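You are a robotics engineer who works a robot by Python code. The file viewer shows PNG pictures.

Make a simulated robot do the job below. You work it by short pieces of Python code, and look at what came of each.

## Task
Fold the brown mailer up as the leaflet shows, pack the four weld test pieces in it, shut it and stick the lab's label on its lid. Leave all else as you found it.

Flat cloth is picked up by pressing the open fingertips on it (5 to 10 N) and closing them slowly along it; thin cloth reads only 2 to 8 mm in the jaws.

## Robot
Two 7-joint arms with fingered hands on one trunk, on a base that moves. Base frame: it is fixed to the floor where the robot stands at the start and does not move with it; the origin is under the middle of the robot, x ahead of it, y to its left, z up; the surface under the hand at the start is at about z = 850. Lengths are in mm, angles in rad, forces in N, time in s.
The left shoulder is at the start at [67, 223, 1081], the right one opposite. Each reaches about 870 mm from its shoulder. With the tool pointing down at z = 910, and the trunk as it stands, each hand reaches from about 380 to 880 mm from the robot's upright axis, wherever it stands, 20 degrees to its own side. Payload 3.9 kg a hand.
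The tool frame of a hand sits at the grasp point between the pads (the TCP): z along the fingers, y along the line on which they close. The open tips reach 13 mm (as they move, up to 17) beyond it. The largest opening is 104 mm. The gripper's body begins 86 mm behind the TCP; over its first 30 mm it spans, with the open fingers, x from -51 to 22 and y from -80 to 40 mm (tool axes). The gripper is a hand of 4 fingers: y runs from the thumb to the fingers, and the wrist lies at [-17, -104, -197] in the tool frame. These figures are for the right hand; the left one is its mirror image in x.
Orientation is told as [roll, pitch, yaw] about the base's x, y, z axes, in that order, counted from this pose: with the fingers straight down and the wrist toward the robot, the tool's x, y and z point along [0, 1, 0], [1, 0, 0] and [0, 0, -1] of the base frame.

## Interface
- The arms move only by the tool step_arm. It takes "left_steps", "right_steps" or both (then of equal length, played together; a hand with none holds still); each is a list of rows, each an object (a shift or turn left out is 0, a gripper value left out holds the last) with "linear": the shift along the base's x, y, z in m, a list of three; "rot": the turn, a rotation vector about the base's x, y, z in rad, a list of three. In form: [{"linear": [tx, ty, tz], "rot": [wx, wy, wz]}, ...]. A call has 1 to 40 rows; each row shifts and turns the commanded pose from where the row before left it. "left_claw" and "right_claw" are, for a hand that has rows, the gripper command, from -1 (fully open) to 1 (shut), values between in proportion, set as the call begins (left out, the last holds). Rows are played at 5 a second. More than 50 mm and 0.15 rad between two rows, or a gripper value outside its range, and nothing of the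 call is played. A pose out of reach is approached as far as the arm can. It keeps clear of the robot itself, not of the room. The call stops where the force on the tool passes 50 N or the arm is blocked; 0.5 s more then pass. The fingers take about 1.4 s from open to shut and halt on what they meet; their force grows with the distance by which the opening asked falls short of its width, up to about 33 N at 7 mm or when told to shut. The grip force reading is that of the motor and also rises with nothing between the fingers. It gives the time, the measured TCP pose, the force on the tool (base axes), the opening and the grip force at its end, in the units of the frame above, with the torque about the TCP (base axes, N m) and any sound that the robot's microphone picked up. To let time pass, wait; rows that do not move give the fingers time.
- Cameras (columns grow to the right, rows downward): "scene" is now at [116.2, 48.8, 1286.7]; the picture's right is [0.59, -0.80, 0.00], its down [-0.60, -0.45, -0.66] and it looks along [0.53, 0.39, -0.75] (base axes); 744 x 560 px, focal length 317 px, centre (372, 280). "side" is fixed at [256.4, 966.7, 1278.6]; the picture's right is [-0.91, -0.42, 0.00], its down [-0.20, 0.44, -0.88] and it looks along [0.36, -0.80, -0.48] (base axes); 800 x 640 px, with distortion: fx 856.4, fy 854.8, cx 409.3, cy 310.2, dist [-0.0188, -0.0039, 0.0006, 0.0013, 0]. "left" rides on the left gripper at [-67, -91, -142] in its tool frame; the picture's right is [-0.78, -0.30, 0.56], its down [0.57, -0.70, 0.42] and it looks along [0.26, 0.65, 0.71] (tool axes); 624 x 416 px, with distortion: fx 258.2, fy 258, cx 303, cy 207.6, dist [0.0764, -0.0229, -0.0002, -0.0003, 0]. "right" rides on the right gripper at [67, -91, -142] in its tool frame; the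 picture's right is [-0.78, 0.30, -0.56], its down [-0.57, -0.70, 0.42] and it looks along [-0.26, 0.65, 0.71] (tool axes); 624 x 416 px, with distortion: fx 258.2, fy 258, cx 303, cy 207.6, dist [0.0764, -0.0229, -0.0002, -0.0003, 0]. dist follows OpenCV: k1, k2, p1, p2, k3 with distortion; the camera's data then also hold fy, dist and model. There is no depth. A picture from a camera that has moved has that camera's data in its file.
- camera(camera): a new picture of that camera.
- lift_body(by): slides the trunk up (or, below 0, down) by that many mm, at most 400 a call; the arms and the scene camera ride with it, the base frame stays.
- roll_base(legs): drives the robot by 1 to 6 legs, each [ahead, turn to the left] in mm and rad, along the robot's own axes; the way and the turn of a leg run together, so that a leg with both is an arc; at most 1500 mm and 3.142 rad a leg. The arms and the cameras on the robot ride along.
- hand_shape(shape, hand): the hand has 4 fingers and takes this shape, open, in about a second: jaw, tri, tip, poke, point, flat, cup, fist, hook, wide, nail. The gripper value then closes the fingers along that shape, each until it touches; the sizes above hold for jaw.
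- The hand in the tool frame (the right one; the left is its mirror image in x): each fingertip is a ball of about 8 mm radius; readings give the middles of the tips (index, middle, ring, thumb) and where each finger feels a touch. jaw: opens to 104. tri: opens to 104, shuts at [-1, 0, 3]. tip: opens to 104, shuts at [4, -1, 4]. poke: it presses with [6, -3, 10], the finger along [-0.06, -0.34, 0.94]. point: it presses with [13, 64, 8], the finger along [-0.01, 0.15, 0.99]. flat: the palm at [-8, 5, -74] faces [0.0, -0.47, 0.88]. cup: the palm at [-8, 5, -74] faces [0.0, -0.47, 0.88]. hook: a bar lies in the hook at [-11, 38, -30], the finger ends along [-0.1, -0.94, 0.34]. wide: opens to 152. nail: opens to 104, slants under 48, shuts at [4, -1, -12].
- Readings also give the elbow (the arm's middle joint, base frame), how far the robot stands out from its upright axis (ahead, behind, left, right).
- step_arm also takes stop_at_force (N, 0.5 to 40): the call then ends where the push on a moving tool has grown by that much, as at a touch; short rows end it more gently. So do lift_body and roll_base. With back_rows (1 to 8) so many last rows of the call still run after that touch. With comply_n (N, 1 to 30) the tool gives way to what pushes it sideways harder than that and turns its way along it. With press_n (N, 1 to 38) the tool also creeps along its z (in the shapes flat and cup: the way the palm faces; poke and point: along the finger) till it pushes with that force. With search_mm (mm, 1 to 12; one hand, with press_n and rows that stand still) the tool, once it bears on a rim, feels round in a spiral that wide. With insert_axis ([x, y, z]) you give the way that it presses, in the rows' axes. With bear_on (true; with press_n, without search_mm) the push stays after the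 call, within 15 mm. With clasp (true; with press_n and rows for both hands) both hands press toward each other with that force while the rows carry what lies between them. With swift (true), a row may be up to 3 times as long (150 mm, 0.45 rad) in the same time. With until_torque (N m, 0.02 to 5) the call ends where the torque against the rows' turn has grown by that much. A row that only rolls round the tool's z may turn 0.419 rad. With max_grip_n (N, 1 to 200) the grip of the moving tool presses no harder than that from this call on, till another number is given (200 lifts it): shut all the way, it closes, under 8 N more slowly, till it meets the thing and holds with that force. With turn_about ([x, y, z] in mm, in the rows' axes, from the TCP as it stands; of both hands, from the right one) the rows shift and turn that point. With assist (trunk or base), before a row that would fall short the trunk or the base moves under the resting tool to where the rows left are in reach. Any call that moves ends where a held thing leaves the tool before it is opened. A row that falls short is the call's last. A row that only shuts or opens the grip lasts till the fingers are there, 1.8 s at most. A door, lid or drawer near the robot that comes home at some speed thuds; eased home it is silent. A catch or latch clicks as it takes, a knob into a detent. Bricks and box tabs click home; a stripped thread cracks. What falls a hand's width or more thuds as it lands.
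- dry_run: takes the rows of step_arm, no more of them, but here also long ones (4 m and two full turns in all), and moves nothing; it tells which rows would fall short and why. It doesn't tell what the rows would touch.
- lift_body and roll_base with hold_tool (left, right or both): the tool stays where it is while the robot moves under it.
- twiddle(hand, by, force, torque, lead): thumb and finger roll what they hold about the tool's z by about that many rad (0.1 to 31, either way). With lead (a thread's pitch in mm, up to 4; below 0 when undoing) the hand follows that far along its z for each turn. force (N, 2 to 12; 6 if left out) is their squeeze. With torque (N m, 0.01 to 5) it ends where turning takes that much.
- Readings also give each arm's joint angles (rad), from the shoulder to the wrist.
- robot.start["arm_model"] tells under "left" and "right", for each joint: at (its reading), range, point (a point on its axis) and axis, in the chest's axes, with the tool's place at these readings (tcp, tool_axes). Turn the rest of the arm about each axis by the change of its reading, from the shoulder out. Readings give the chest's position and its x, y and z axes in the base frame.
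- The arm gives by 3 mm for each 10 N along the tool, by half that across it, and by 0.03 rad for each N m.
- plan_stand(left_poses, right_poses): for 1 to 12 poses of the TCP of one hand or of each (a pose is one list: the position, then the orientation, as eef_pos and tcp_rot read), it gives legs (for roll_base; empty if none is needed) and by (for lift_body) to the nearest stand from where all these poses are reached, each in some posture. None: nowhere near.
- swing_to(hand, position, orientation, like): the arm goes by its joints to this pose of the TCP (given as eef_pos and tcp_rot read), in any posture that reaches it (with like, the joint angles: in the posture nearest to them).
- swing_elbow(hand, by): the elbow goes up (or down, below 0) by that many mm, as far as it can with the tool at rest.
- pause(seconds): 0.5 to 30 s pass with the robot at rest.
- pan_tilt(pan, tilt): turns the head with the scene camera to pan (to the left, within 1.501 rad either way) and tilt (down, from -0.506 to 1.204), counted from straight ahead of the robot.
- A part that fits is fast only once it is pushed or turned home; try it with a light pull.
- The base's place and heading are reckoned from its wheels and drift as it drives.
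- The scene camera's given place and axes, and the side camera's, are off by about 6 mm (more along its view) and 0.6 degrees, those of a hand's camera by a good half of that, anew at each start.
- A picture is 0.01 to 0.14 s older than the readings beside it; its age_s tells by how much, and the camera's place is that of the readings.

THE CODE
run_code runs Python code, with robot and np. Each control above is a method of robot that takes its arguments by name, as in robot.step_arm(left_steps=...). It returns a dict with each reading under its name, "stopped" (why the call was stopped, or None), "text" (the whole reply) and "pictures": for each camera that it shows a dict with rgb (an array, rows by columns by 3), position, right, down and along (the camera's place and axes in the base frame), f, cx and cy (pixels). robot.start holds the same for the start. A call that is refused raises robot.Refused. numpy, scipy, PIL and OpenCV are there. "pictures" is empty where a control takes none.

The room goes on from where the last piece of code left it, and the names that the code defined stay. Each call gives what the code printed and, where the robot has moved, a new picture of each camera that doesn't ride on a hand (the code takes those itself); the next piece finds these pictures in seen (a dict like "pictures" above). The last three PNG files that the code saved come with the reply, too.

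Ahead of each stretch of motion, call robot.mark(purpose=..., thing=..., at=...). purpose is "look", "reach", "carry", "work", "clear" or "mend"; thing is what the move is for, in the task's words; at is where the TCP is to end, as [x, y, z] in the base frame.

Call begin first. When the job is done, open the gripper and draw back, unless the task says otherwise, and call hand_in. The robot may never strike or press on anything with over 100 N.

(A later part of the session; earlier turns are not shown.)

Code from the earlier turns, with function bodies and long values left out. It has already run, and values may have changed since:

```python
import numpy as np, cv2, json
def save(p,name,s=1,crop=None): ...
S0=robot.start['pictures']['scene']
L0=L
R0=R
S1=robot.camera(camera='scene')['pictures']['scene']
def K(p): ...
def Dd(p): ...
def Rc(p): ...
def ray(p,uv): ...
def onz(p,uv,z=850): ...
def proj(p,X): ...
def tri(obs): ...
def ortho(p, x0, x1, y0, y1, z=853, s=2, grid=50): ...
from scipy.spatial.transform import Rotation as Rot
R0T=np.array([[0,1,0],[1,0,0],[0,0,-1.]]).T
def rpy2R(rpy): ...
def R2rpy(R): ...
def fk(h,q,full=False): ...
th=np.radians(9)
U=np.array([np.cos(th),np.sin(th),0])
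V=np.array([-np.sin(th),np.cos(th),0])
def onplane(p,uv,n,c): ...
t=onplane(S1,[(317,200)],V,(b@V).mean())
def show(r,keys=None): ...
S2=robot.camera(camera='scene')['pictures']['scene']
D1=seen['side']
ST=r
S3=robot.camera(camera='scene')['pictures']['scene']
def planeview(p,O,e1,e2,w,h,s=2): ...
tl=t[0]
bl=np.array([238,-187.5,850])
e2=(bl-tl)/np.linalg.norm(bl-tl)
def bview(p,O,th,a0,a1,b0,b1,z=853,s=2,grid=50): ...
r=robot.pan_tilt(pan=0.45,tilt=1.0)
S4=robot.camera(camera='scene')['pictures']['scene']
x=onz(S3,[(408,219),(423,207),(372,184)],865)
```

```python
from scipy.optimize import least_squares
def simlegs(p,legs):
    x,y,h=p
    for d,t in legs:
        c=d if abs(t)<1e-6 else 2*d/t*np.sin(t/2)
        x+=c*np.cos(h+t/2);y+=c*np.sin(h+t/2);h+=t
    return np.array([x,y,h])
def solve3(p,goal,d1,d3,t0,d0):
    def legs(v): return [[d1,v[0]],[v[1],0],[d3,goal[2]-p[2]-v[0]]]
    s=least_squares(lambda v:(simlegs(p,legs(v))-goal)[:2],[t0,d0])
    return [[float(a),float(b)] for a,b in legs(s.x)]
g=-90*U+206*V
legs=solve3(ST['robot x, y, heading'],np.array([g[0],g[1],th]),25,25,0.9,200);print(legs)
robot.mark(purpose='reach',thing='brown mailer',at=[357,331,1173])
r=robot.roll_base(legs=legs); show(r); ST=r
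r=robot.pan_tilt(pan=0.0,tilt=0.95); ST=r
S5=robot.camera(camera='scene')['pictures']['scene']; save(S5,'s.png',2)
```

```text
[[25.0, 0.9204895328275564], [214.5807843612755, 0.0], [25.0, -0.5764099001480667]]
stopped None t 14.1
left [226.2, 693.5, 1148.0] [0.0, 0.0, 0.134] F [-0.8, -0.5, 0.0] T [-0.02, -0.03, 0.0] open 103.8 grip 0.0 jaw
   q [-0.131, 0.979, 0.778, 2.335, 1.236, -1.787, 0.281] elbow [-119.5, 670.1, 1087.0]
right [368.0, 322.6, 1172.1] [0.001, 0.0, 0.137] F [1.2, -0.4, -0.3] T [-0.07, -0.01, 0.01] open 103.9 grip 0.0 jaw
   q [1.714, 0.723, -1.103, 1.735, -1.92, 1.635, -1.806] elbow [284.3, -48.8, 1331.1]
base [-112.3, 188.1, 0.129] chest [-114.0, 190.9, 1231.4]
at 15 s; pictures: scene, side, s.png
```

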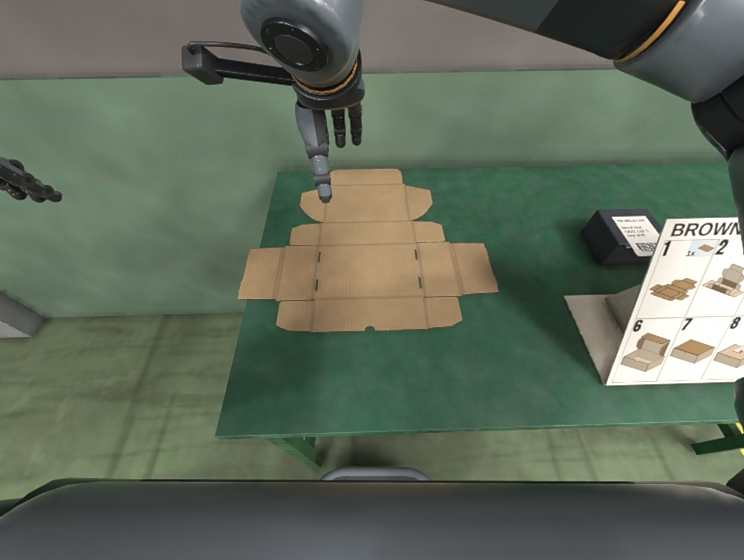

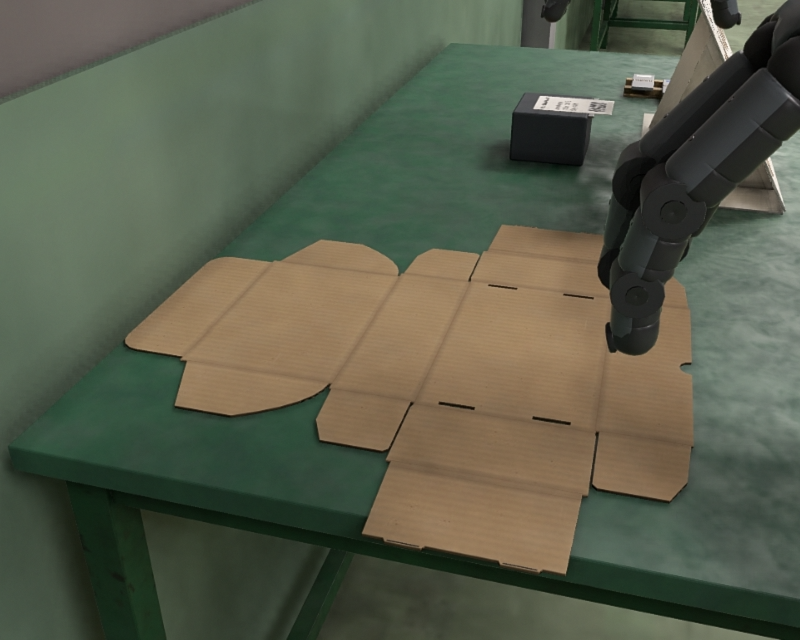

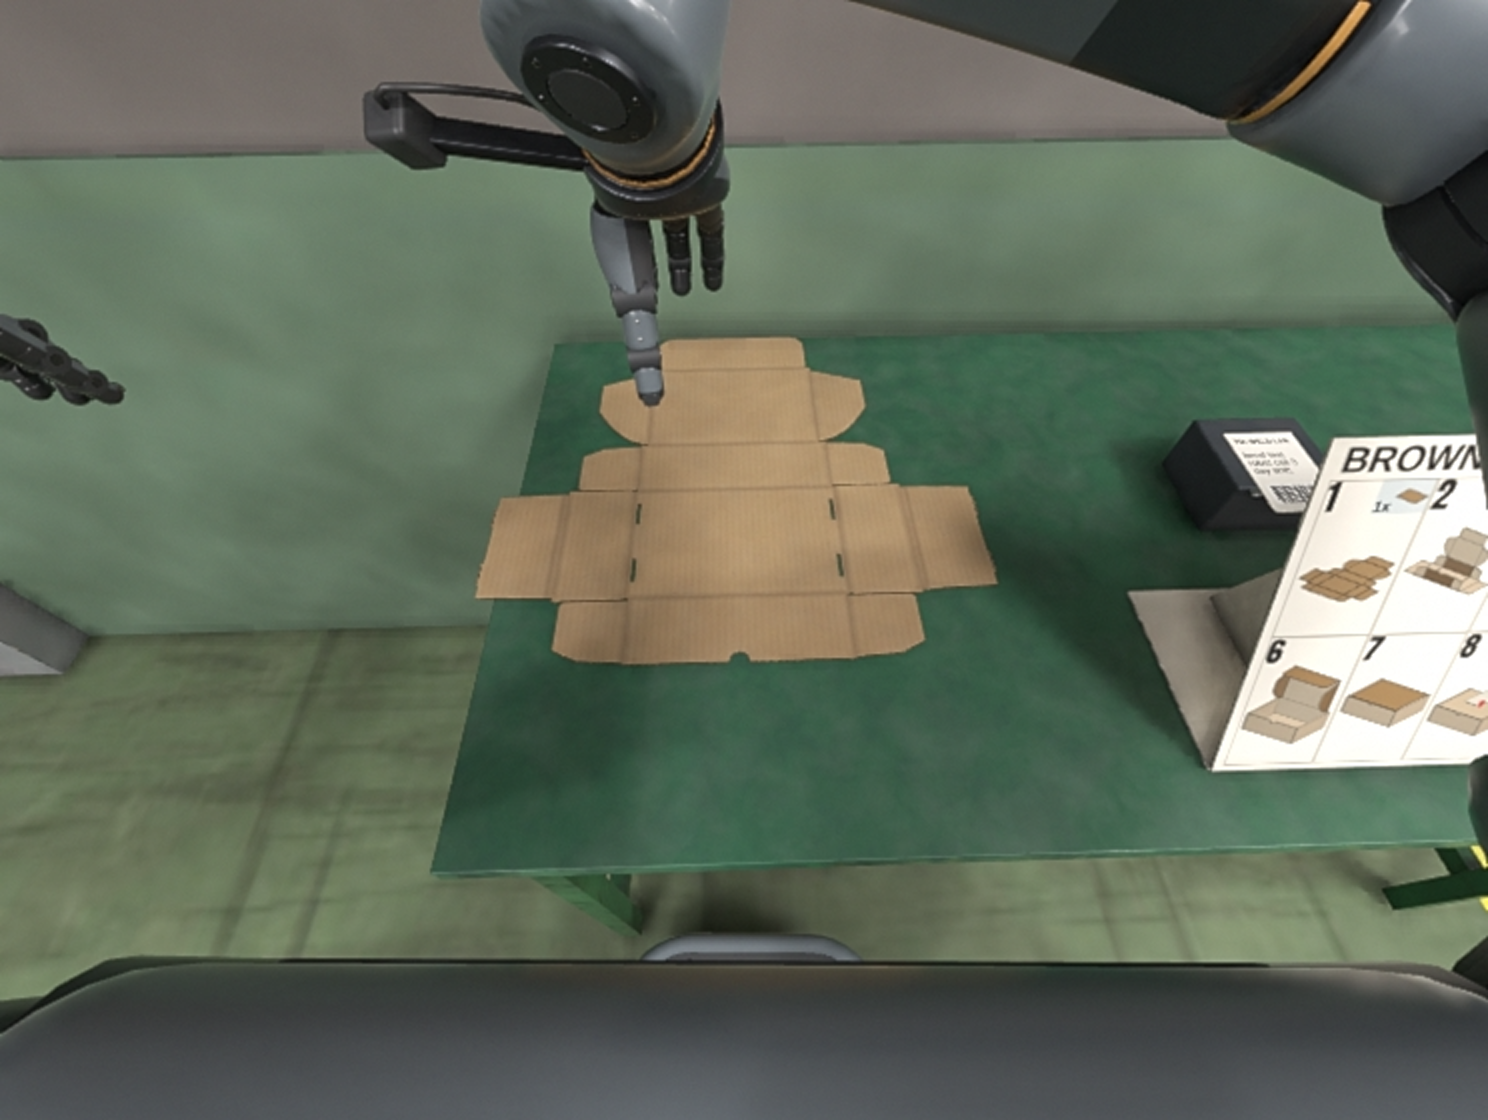

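```python
D2=robot.camera(camera='side')['pictures']['side']
save(D2,'a.png',5,(570,130,740,370))
save(bview(S5,(449,280),np.radians(9),-180,400,-310,310,s=2),'b.png')
save(D1,'c.png',6,(350,490,590,590))
print(ST['chest axes'],ST['left_fingertips'],ST['right_fingertips'])
def tips(r,h):
    R=rpy2R(r[h+'_tcp_rot']);return np.array(r[h+'_eef_pos'])+np.array(r[h+'_fingertips'])@R.T
print(proj(D2,tips(ST,'left')), np.linalg.norm(tips(ST,'left')-D2['position'],axis=1))
print(proj(S5,tips(ST,'left')),proj(S5,tips(ST,'right')))
```

```text
[[0.9908, 0.1351, -0.0002], [-0.1351, 0.9908, -0.0001], [0.0001, 0.0002, 1.0]] [[-12.3, 59.4, 2.6], [11.1, 60.2, 4.3], [35.1, 59.8, -0.3], [0.8, -60.4, 1.2]] [[13.3, 59.6, 2.9], [-11.1, 59.9, 4.0], [-35.1, 59.8, 0.1], [-0.5, -60.0, 1.0]]
[[ 661.2150149   277.24013194]
 [ 654.96095318  312.44030762]
 [ 654.63146169  336.39131326]
 [1068.97329868  343.79532832]] [309.66006788 289.48810985 266.22121816 323.11888182]
[[ 46.46598945 198.62372848]
 [ 30.58148058 199.20780221]
 [  9.50051342 196.67700233]
 [-30.14324749 268.3547124 ]] [[318.78165978 143.33251458]
 [335.71930123 143.94484591]
 [352.12113645 141.48539157]
 [320.25705309 196.79995339]]
at 15 s; pictures: a.png, b.png, c.png
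```

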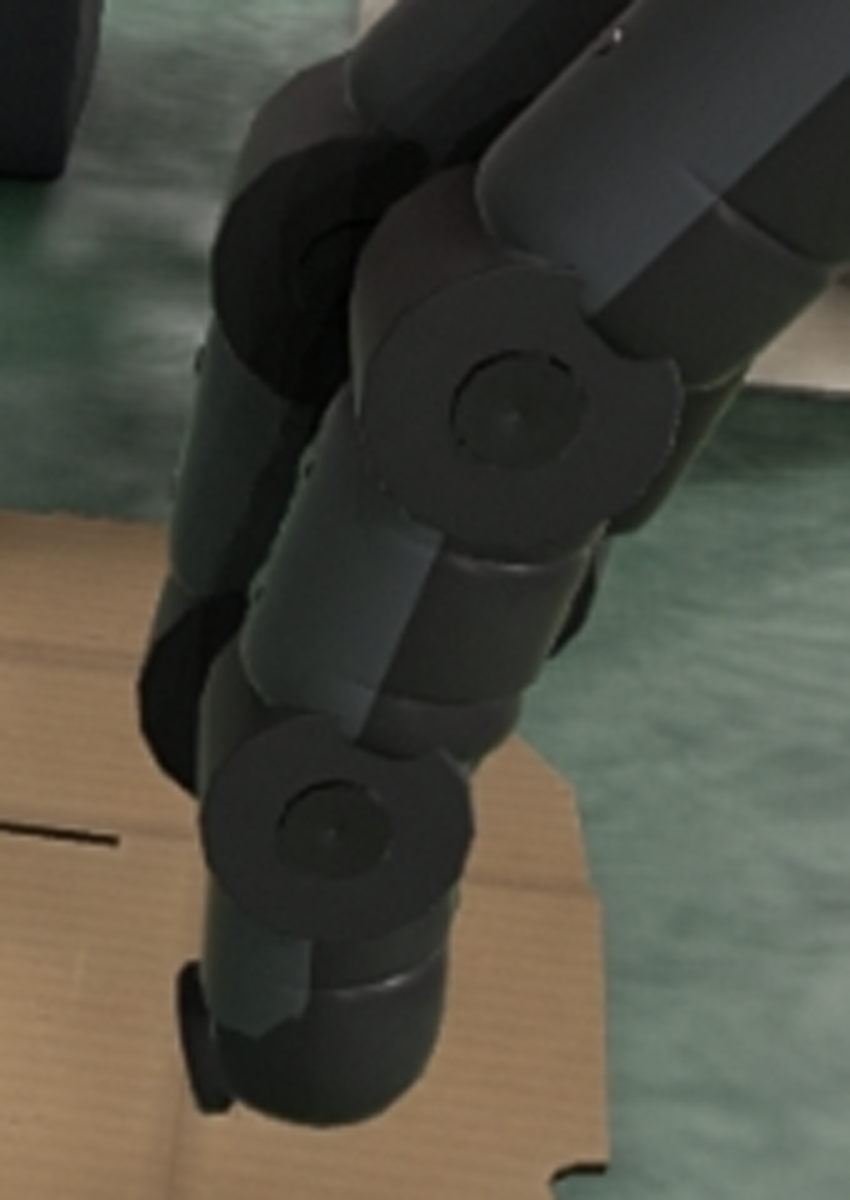

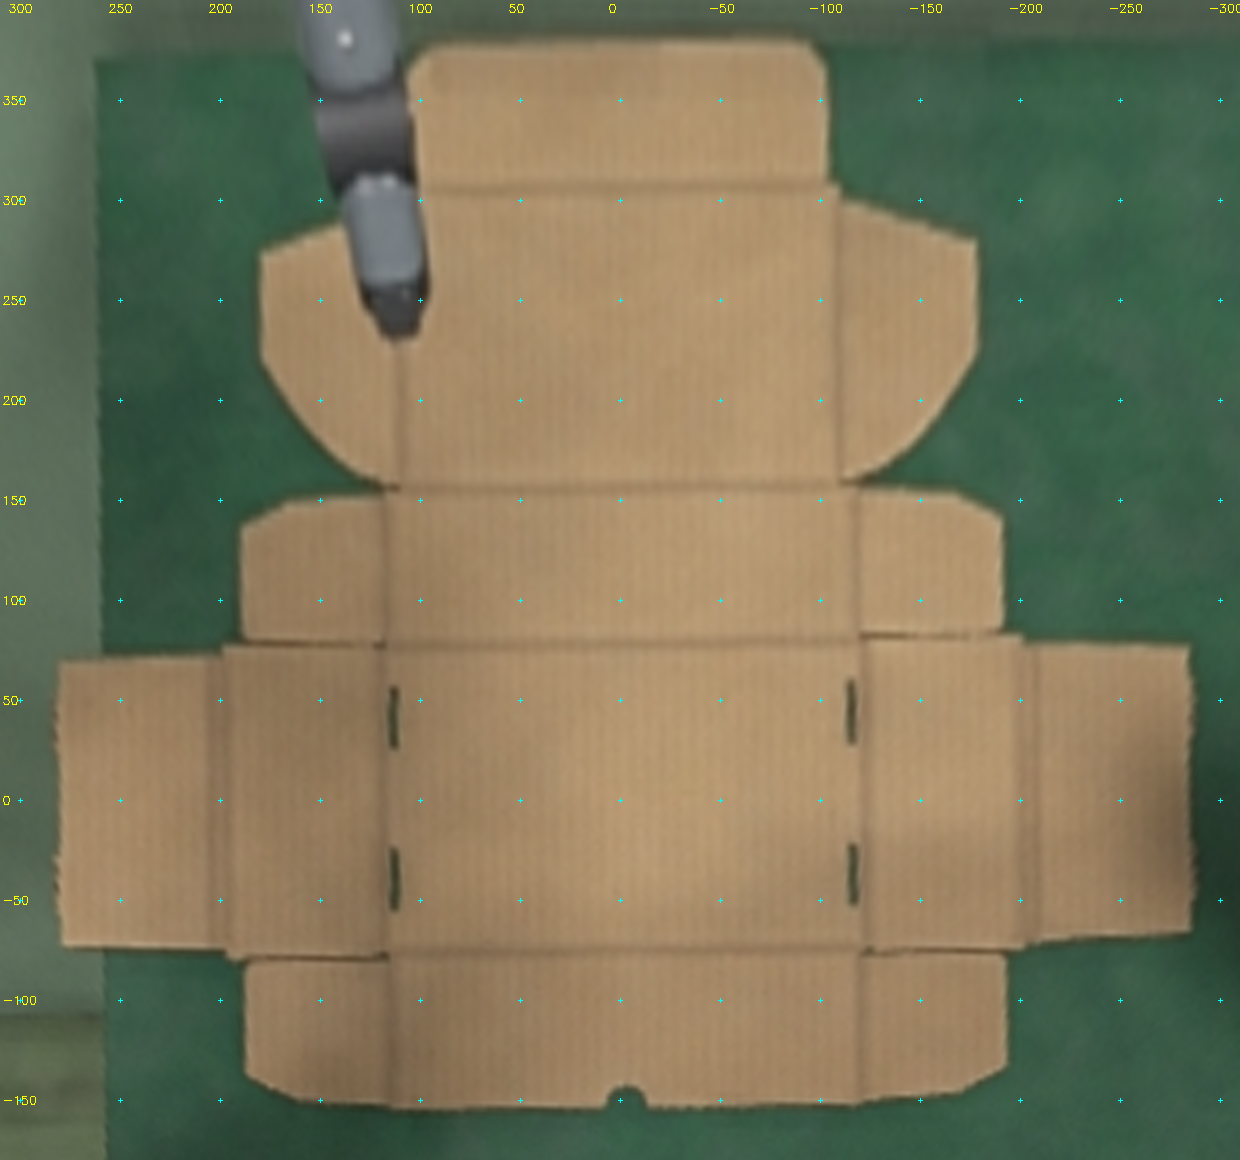

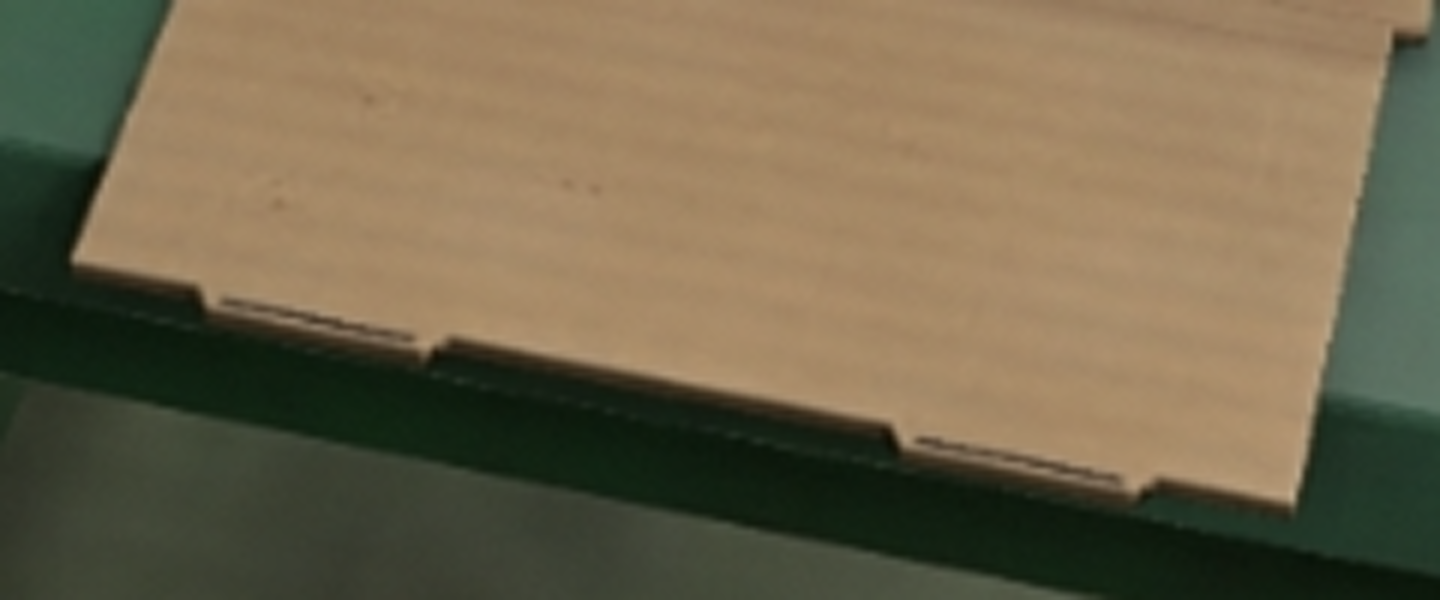

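```python
from scipy.spatial.transform import Slerp
np.set_printoptions(precision=1,suppress=True,linewidth=160)
MO=np.array([450.,278.,850.]); MT=0.163
def MR(): return Rot.from_euler('z',MT).as_matrix()
def W(a,b=None,h=None):
    p=np.array([a,b,h],float) if b is not None else np.array(a,float)
    return MO+p@MR().T
def M(p): return (np.array(p,float)-MO)@MR()
def RM(yaw=0,pitch=0,roll=0):
    return MR()@Rot.from_euler('xyz',np.radians([roll,pitch,yaw])).as_matrix()@R0T
def pose(h,r=None):
    r=r or ST; return np.array(r[h+'_eef_pos'],float),rpy2R(r[h+'_tcp_rot'])
def ang(Ra,Rb): return Rot.from_matrix(Rb@Ra.T).magnitude()
def dense(wps,blend=0):
    # polyline with rounded corners -> dense samples
    P=[np.array(w[0],float) for w in wps];Rs=[w[1] for w in wps]
    seg=[max(np.linalg.norm(P[i+1]-P[i]),ang(Rs[i],Rs[i+1])*300,1e-3) for i in range(len(P)-1)]
    s=np.r_[0,np.cumsum(seg)];n=int(s[-1])+20;ss=np.linspace(0,s[-1],n)
    def at(x):
        x=np.clip(x,0,s[-1]);return np.stack([np.interp(x,s,[p[k] for p in P]) for k in range(3)],-1)
    X=at(ss)
    if blend>0:
        w=np.minimum(blend,np.minimum(ss,s[-1]-ss));X=np.mean([at(ss+w*k) for k in np.linspace(-1,1,15)],0)
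    return X,Slerp(s,Rot.from_matrix(np.array(Rs)))(np.clip(ss,0,s[-1]))
def cost(X,Rr,v,w):
    d=np.maximum(np.linalg.norm(np.diff(X,axis=0),axis=1)/v,(Rr[1:]*Rr[:-1].inv()).magnitude()/w)
    return np.r_[0,np.cumsum(d+1e-9)]
def sample(X,Rr,c,n,ease):
    if ease and n>=4:
        wv=np.ones(n);wv[0]=wv[-1]=0.45;wv[1]=wv[-2]=0.85
    else: wv=np.ones(n)
    tt=np.r_[0,np.cumsum(wv)]/wv.sum()*c[-1];tt=np.clip(tt,0,c[-1])
    return np.stack([np.interp(tt,c,X[:,k]) for k in range(3)],-1),Slerp(c,Rr)(tt)
def torows(X,Rr):
    return [{'linear':[float(x) for x in (X[i+1]-X[i])/1000],'rot':[float(x) for x in (Rr[i+1]*Rr[i].inv()).as_rotvec()]} for i in range(len(X)-1)]
def plan(left=None,right=None,v=38,w=0.12,blend=25,ease=True,n=None,start=None):
    D={}
    for h,wp in(('left',left),('right',right)):
        if wp is None: continue
        p0=(start or {}).get(h) or pose(h)
        full=[p0]
        for q in wp: full.append((q[0] if q[0] is not None else full[-1][0],q[1] if q[1] is not None else full[-1][1]))
        X,Rr=dense(full,blend);D[h]=(X,Rr,cost(X,Rr,v,w))
    m=max(d[2][-1] for d in D.values())
    N=n or max(1,int(np.ceil(m+(1.4 if ease and m>2.6 else 0))))
    return {h+'_steps':torows(*sample(*d,N,ease)) for h,d in D.items()}
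def brief(r):
    print('stopped:',r['stopped'],'| t',r.get('clock'),'| chest z',r['chest position'][2])
    for h in('left','right'):
        p,R=pose(h,r);e=np.degrees(Rot.from_matrix(MR().T@R@R0T.T).as_euler('xyz'))
        print(h,'M',M(p),'ypr',e[::-1],'F',np.array(r[h+'_ft_force'])@MR(),'T',r[h+'_torque'],'op',r[h+'_opening'],'g',r[h+'_grip_force'],r[h+'_shape'])
        print('    tips',M(tips(r,h)).round(1).tolist(),'q',np.round(r[h+'_joint angles'],2).tolist())
    known={'stopped','text','clock','pictures','trunk travel left (down, up)','robot x, y, heading','stands out','chest position','chest axes','head pan, tilt'}|{h+s for h in('left','right') for s in('_eef_pos','_tcp_rot','_ft_force','_torque','_opening','_grip_force','_shape','_fingertips','_joint angles','_elbow')}
    for k in r:
        if k not in known: print('  *',k,r[k])
LOG=[]
def step(quiet=False,**kw):
    global ST
    r=robot.step_arm(**kw);ST=r;LOG.append({k:v for k,v in r.items() if k!='pictures'})
    if not quiet or r['stopped']: brief(r)
    return r
def go(left=None,right=None,v=38,w=0.12,blend=25,ease=True,n=None,start=None,quiet=False,**kw):
    p=plan(left,right,v,w,blend,ease,n,start)
    N=len(next(iter(p.values())))
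    for i in range(0,N,40):
        r=step(quiet=quiet or i+40<N,**{k:x[i:i+40] for k,x in p.items()},**kw)
        if r['stopped']: break
    return r
def dry(left=None,right=None,v=48,w=0.14,**kw):
    p=plan(left,right,v,w,**kw)
    r=robot.dry_run(**p);print(len(next(iter(p.values()))),'rows:',r['text'][:900]);return r
def mark(purpose,thing,at): robot.mark(purpose=purpose,thing=thing,at=[float(x) for x in at])
def cam(c): return robot.camera(camera=c)['pictures'][c]
def shape(s,h):
    global ST
    ST=robot.hand_shape(shape=s,hand=h);return ST
brief(ST)
r=dry(left=[(W(-5,40,70),RM(-90))],right=[(W(-140,-85,60),RM(10,-15))]);print(r.keys())
x=onz(S5,[(150,315)],0);print('wall a',M(x))
```

```text
stopped: None | t 15.4 | chest z 1232.2
left M [-153.   445.7  298. ] ypr [-1.5  0.   0. ] F [ 0.2 -0.1 -0.7] T [-0.01, 0.0, 0.02] op 103.8 g 0.2 jaw
    tips [[-93.9, 431.8, 295.4], [-92.5, 455.2, 293.7], [-92.3, 479.2, 298.3], [-213.4, 448.2, 296.8]] q [-0.13, 0.98, 0.78, 2.34, 1.24, -1.78, 0.28]
right M [-72.7  56.5 323.7] ypr [-1.5  0.   0.1] F [ 0.4 -0.2  0.4] T [0.03, 0.03, -0.02] op 103.9 g 0.1 jaw
    tips [[-12.8, 68.3, 320.8], [-13.1, 43.9, 319.7], [-13.8, 19.9, 323.6], [-132.7, 57.6, 322.7]] q [1.71, 0.72, -1.1, 1.74, -1.92, 1.64, -1.81]
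13 rows: every row is in reach
left fingertips at the last pose, as now bent (base frame): [[436.0, 257.0, 918.0], [459.0, 259.0, 917.0], [483.0, 263.0, 921.0], [429.0, 376.0, 920.0]]
right fingertips at the last pose, as now bent (base frame): [[376.0, 202.0, 922.0], [385.0, 181.0, 921.0], [392.0, 158.0, 925.0], [271.0, 153.0, 893.0]]
dict_keys(['stopped', 'text', 'every row is in reach', 'left fingertips at the last pose, as now bent (base frame)', 'right fingertips at the last pose, as now bent (base frame)', 'pictures'])
wall a [[ 389.4 1120.9 -850. ]]
at 15 s; pictures: scene, side
```

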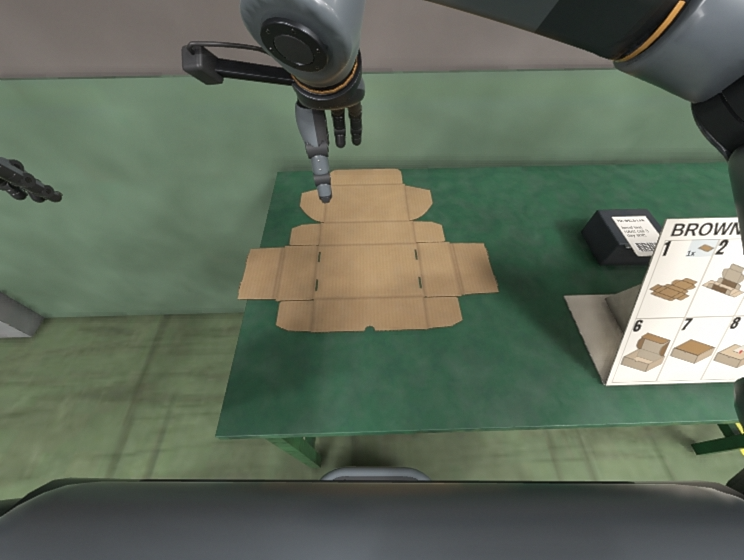

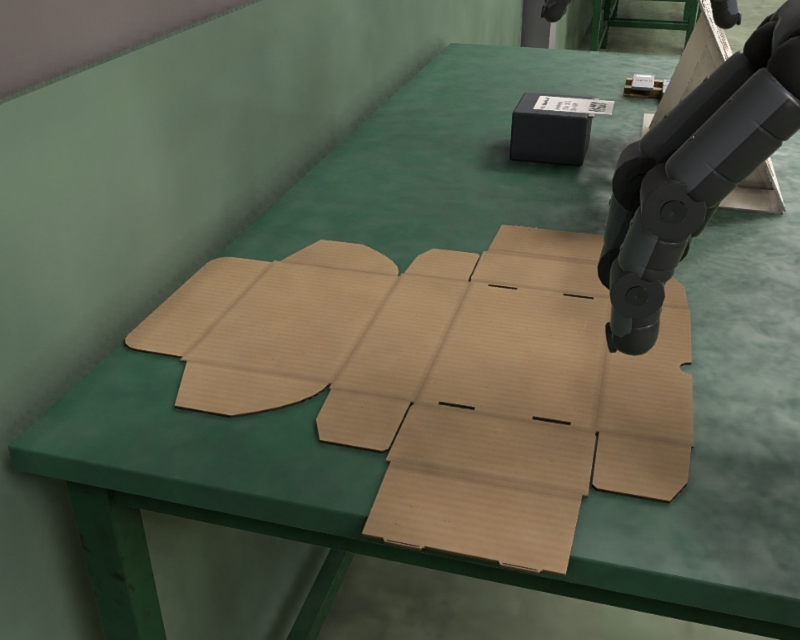

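```python
def claw(op,mx=104): return float(np.clip(1-2*op/mx,-1,1))
mark('reach','brown mailer',W(-140,-85,60))
shape('nail','right')
r=go(left=[(W(-5,40,60),RM(-90))],right=[(W(-140,-85,55),RM(10,-15))],right_claw=claw(40))
L1=cam('left');R1=cam('right');D3=cam('side');S6=cam('scene');ST1=ST
print(ST['right_fingertips'],M(ST['right_elbow']),M(ST['left_elbow']))
save(L1,'l.png',2);save(R1,'r.png',2)
```

```text
stopped: None | t 20.6 | chest z 1231.7
left M [-3.2 37.9 61.8] ypr [-89.9   0.1   0. ] F [-0.8 -0.4  0.2] T [0.0, 0.02, 0.01] op 103.8 g 0.0 jaw
    tips [[-15.4, -21.5, 59.1], [8.0, -22.3, 57.4], [32.0, -21.8, 62.0], [-2.5, 98.3, 60.7]] q [0.7, 0.59, -0.64, 1.65, 1.34, -1.34, -0.74]
right M [-140.9  -85.    53.2] ypr [  9.9 -15.    0.1] F [0.8 0.2 0.3] T [-0.02, 0.0, 0.01] op 39.8 g 0.1 nail
    tips [[-119.6, -71.3, 72.0], [-153.5, -98.8, 96.8], [-156.3, -118.2, 103.5], [-170.3, -89.6, 58.6]] q [1.67, 0.97, -2.01, 2.38, -2.86, 1.2, -1.07]
  * left joints allow a turn about the tool's z of [2.443, -2.618]
  * right joints allow a turn about the tool's z of [5.934, 0.0]
[[9.8, 27.4, -12.1], [-11.4, -3.0, -46.0], [-30.0, -7.2, -54.0], [0.5, -27.4, -12.9]] [-245.3 -367.   459.6] [-279.   343.7  213.1]
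at 21 s; pictures: scene, side, l.png, r.png
```

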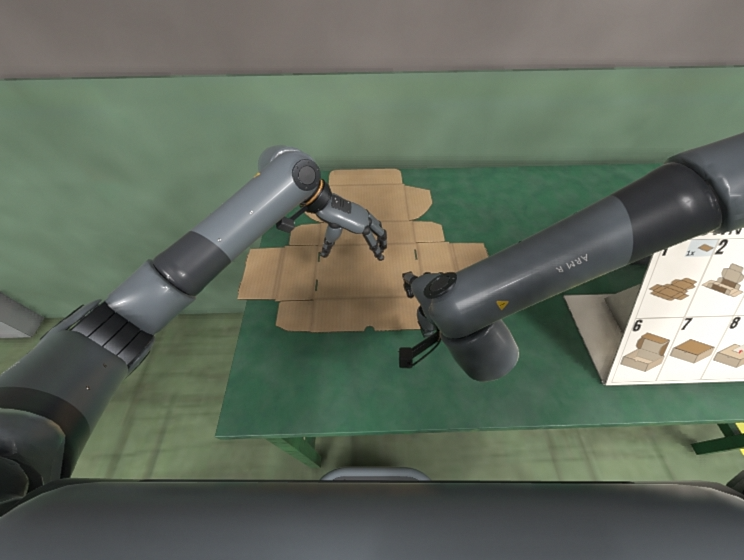

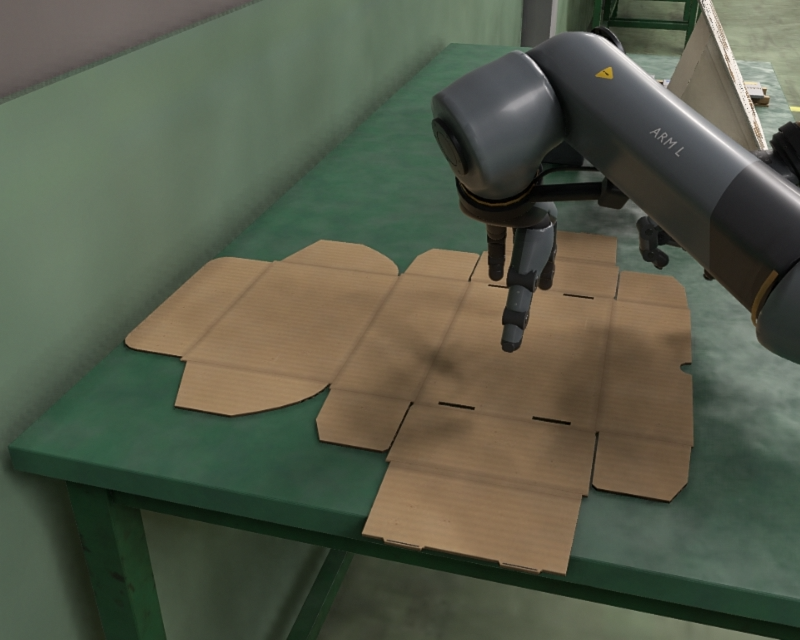

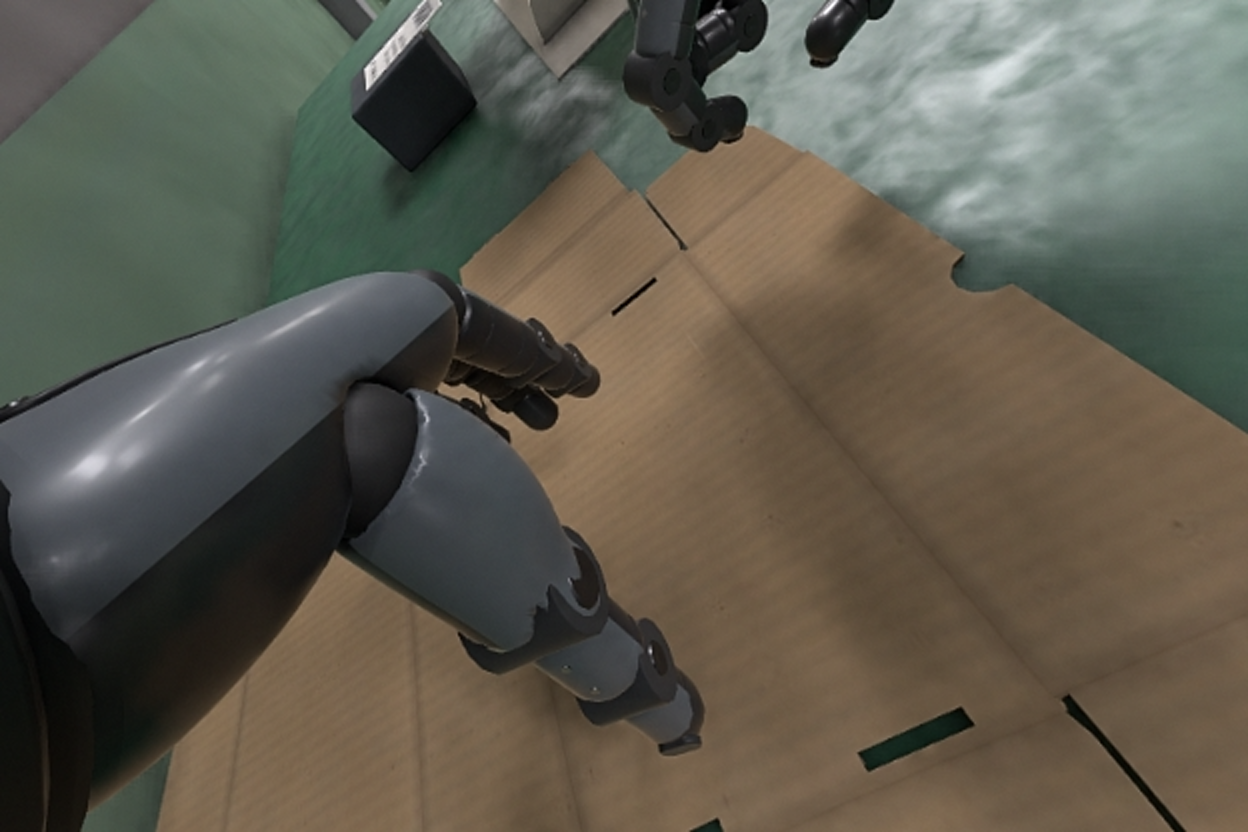

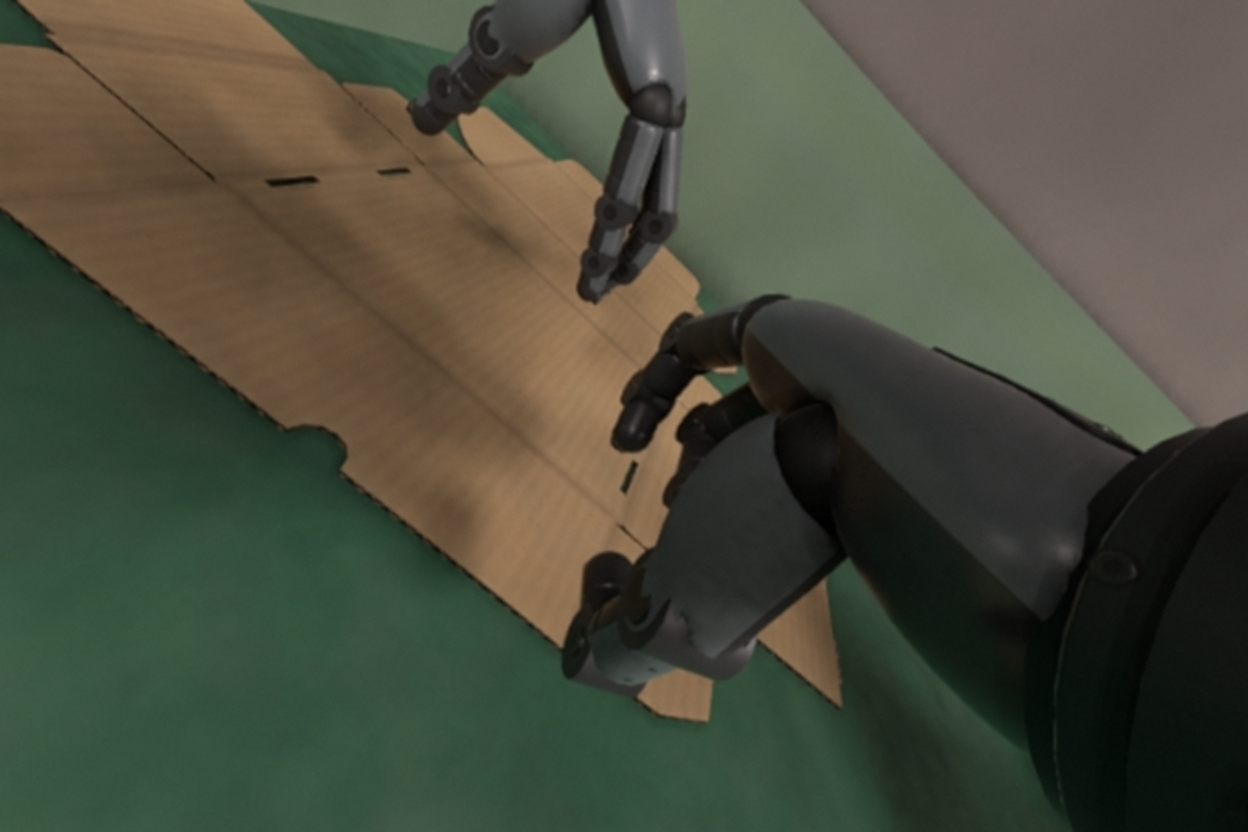

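```python
from scipy.ndimage import map_coordinates, gaussian_filter
TH=2.0
def mir(poly,sb=1,sa=1): return np.array([(a*sa,b*sb) for a,b in poly],float)
ear=[(80,118.5),(79.5,187.5),(83,191.5),(136.5,191.5),(149.5,166),(152.5,118.5)]
dust=[(158,111),(160,120),(165,134),(174,148),(187,160),(203,171),(222,181),(275,181),(298.5,111)]
PAN={ # name:(parent, hinge point, hinge axis(fold up positive), polygon)
 'base':(None,None,None,np.array([(-76.5,-120.5),(-76.5,120.5),(76.5,120.5),(76.5,-120.5)])),
 'F':('base',(-76.5,0),(0,1),np.array([(-76.5,-118.5),(-154,-118.5),(-154,-10),(-147,-7.5),(-143.5,0),(-147,7.5),(-154,10),(-154,118.5),(-76.5,118.5)])),
 'B':('base',(76.5,0),(0,-1),np.array([(76.5,-118.5),(155,-118.5),(155,118.5),(76.5,118.5)])),
 'lid':('B',(155,0),(0,-1),np.array([(155,-111),(305.5,-111),(305.5,111),(155,111)])),
 'tuck':('lid',(305.5,0),(0,-1),np.array([(305.5,-106.5),(357,-106.5),(371,-100),(378.5,-85),(378.5,85),(371,100),(357,106.5),(305.5,106.5)])),
}
for s,n in((1,'L'),(-1,'R')):
    PAN['eF'+n]=('F',(0,118.5*s),(s,0),mir(ear,s,-1)); PAN['eB'+n]=('B',(0,118.5*s),(s,0),mir(ear,s))
    PAN['d'+n]=('lid',(0,111*s),(s,0),mir(dust,s))
    PAN['o'+n]=('base',(0,120.5*s),(s,0),mir([(-78,120.5),(-78,201),(78,201),(78,120.5)],s))
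    PAN['s'+n]=('o'+n,(0,200.5*s),(s,0),mir([(-74,200.5),(-74,206.5),(74,206.5),(74,200.5)],s))
    PAN['i'+n]=('s'+n,(0,206.5*s),(s,0),mir([(-74,206.5),(-71,284),(71,284),(74,206.5)],s))
def xf(name,A):
    par,hp,ax,_=PAN[name]
    if par is None: return np.eye(3),np.zeros(3)
    Rp,tp=xf(par,A);Rr=Rot.from_rotvec(np.array([ax[0],ax[1],0.])*np.radians(A.get(name,0))).as_matrix()
    h=np.array([hp[0],hp[1],TH/2]);return Rp@Rr,Rp@(h-Rr@h)+tp
def pt(name,A,a,b,z=TH):
    R_,t_=xf(name,A);return R_@np.array([a,b,z],float)+t_
def poly3(name,A,z=TH):
    R_,t_=xf(name,A);P=PAN[name][3];return np.c_[P,np.full(len(P),z)]@R_.T+t_
# outline segments of the flat blank (outward normal given)
segs=[]
for s in(1,-1):
    segs+=[((-154,14*s),(-154,114*s),(-1,0)),((-86,191.5*s),(-133,191.5*s),(0,s)),((86,191.5*s),(133,191.5*s),(0,s)),
           ((226,181*s),(271,181*s),(0,s)),((312,106.5*s),(354,106.5*s),(0,s)),((378.5,5*s),(378.5,80*s),(1,0)),
           ((-73.7,212*s),(-71.2,280*s),(-1,0)),((73.7,212*s),(71.2,280*s),(1,0)),((-20,284*s),(20,284*s),(0,s)),((59,284*s),(68,284*s),(0,s)),((-59,284*s),(-68,284*s),(0,s)),
           ((297,115*s),(276.5,177*s),(0.95,0.32*s)),((152.2,124*s),(149.8,162*s),(1,0)),((-152.2,124*s),(-149.8,162*s),(-1,0))]
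SP=[];SN=[];SI=[]
for i,(p,q,nn) in enumerate(segs):
    k=max(2,int(np.linalg.norm(np.subtract(q,p))/8))
    for f in np.linspace(0,1,k): SP.append([*(np.array(p)*(1-f)+np.array(q)*f),TH]);SN.append([*nn,0]);SI.append(i)
SP=np.array(SP);SN=np.array(SN,float);SI=np.array(SI)
def edgefind(p,X,Nn,rng=9):
    im=p['rgb'].astype(float);g=gaussian_filter(im[...,0],0.6);br=gaussian_filter(im[...,0]-im[...,2],0.8)/(gaussian_filter(im.sum(2),0.8)+1)
    u0=proj(p,X);u1=proj(p,X+Nn);tg=proj(p,X+np.cross(Nn,[0,0,1]))-u0
    n=np.c_[tg[:,1],-tg[:,0]];n/=np.linalg.norm(n,axis=1)[:,None];n*=np.sign(((u1-u0)*n).sum(1))[:,None]
    out=[];ts=np.arange(-rng,rng+.01,.25);front=(X-p['position'])@p['along']/np.linalg.norm(X-p['position'],axis=1)>0.55
    for i in range(len(X)):
        uv=u0[i]+ts[:,None]*n[i]
        if not front[i] or uv.min()<2 or uv[:,0].max()>g.shape[1]-3 or uv[:,1].max()>g.shape[0]-3: continue
        v=map_coordinates(g,uv.T[::-1],order=1);b=map_coordinates(br,uv.T[::-1],order=1)
        d=v[:-4]-v[4:];j=np.argmax(d)
        if d[j]<18 or j<6 or j>len(d)-7 or b[max(0,j-8)]<0.1: continue
        wts=np.maximum(d[j-4:j+5]-0.5*d[j],0);tt=(ts[j-2:j+7]*wts).sum()/wts.sum()
        out.append((i,u0[i]+tt*n[i],n[i]))
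    return out
def adj(p,x):
    # correction in the camera's own axes: rotvec(3), shift(3)
    R_=Rc(p);u_,_,vt=np.linalg.svd(R_);R_=u_@vt
    q=dict(p);Rn=Rot.from_rotvec(x[:3]).as_matrix()@R_
    q['right'],q['down'],q['along']=Rn;q['position']=np.array(p['position'])+x[3:6]@R_;return q
def place(X,x): return np.array([x[0],x[1],x[3]])+(X*x[4])@Rot.from_euler('z',x[2]).as_matrix().T
views=[('left',L0,0),('right',R0,0),('scene',S0,0),('scene',S1,0),('left',L1,1),('right',R1,1),('scene',S5,1),('side',D1,1)]
names=['left','right','scene','side']
x=np.r_[449,280,0.158,450,278,0.165,850,1.0,np.zeros(24)]
def unpack(x):
    return [np.r_[x[0:3],x[6:8]],np.r_[x[3:6],x[6:8]]],{n:x[8+6*i:14+6*i] for i,n in enumerate(names)}
sig={'left':(0.006,3),'right':(0.006,3),'scene':(0.01,6),'side':(0.015,9)}
for it in range(4):
    ps,cs=unpack(x);obs=[]
    for n,p,k in views:
        obs.append(edgefind(adj(p,cs[n]),place(SP,ps[k]),SN@Rot.from_euler('z',ps[k][2]).as_matrix().T,rng=12 if it<2 else 5))
    def res(x,split=False):
        ps,cs=unpack(x);o=[]
        for (n,p,k),ob in zip(views,obs):
            idx=[a[0] for a in ob];uv=proj(adj(p,cs[n]),place(SP[idx],ps[k]))
            o.append(((uv-np.array([a[1] for a in ob]))*np.array([a[2] for a in ob])).sum(1))
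        if split: return o
        pr=[np.r_[cs[n][:3]/sig[n][0],cs[n][3:]/sig[n][1]] for n in names]
        return np.r_[np.concatenate(o),np.concatenate(pr),(x[6]-850)/2,(x[7]-1)/0.02]
    x=least_squares(res,x,loss='soft_l1',x_scale=np.r_[1,1,.01,1,1,.01,1,.01,np.tile([.01]*3+[1]*3,4)]).x
ps,cs=unpack(x);np.set_printoptions(precision=4);print(ps);print(cs);np.set_printoptions(precision=1)
print([(len(o),round(float(np.median(abs(o))),2)) for o in res(x,True)])
```

```text
[array([444.5319, 280.9553,   0.1594, 849.662 ,   0.9969]), array([444.4451, 285.3613,   0.1676, 849.662 ,   0.9969])]
{'left': array([-0.0034, -0.0123, -0.0048, -0.6344,  4.6874,  6.3448]), 'right': array([ 0.0014, -0.0047,  0.0026, -2.0091, -1.4377, -5.994 ]), 'scene': array([ 0.0024,  0.0035, -0.0021, -4.765 ,  3.0811, -1.4383]), 'side': array([ 0.0013,  0.0055,  0.004 ,  7.009 ,  3.6436, -2.4823])}
[(72, 0.13), (69, 0.41), (162, 0.22), (61, 0.2), (21, 0.19), (82, 0.24), (161, 0.22), (148, 0.21)]
at 21 s; pictures: none, as the robot has not moved
```

```python
CS=dict(cs)
def C(n,p): return adj(p,CS[n])
def overlay(p,A=None,r=None,s=2,crop=None,names_=None,pts=None):
    im=p['rgb'];x0,y0=0,0
    if crop: im=im[crop[1]:crop[3],crop[0]:crop[2]];x0,y0=crop[:2]
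    im=np.ascontiguousarray(cv2.resize(im,None,fx=s,fy=s,interpolation=cv2.INTER_CUBIC))
    def px(X): return (proj(p,X)-[x0,y0]+0.5)*s-0.5
    def ok(X): return (np.array(X)-p['position'])@p['along']/np.linalg.norm(np.array(X)-p['position'],axis=-1)>0.5
    if A is not None:
        for n in (names_ or PAN):
            P=W(poly3(n,A));P=np.vstack([P,P[:1]])
            for i in range(len(P)-1):
                X=P[i]+np.linspace(0,1,12)[:,None]*(P[i+1]-P[i]);X=X[ok(X)]
                if len(X)>1: cv2.polylines(im,[np.round(px(X)*16).astype(np.int32)],False,(255,0,255),1,cv2.LINE_AA,4)
    if r is not None:
        for h in('left','right'):
            for X in tips(r,h):
                if ok(X):
                    c=px(X)[0];rad=7.5*p['f']*s/((X-p['position'])@p['along'])
                    cv2.circle(im,(int(c[0]*16),int(c[1]*16)),int(rad*16),(0,255,255),1,cv2.LINE_AA,4)
    if pts is not None:
        for X in pts:
            c=px(X)[0];cv2.drawMarker(im,(int(c[0]),int(c[1])),(255,255,0),cv2.MARKER_CROSS,9,1)
    return im
MO=np.array([ps[1][0],ps[1][1],ps[1][3]]);MT=ps[1][2]
save(overlay(C('left',L1),{},ST1,s=3.4,crop=(200,0,624,416)),'l.png')
save(overlay(C('right',R1),{},ST1,s=3.4,crop=(0,0,430,380)),'r.png')
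save(overlay(C('side',D3),{},ST1,s=5,crop=(460,180,740,380)),'d.png')
```

```text
at 21 s; pictures: l.png, r.png, d.png
```

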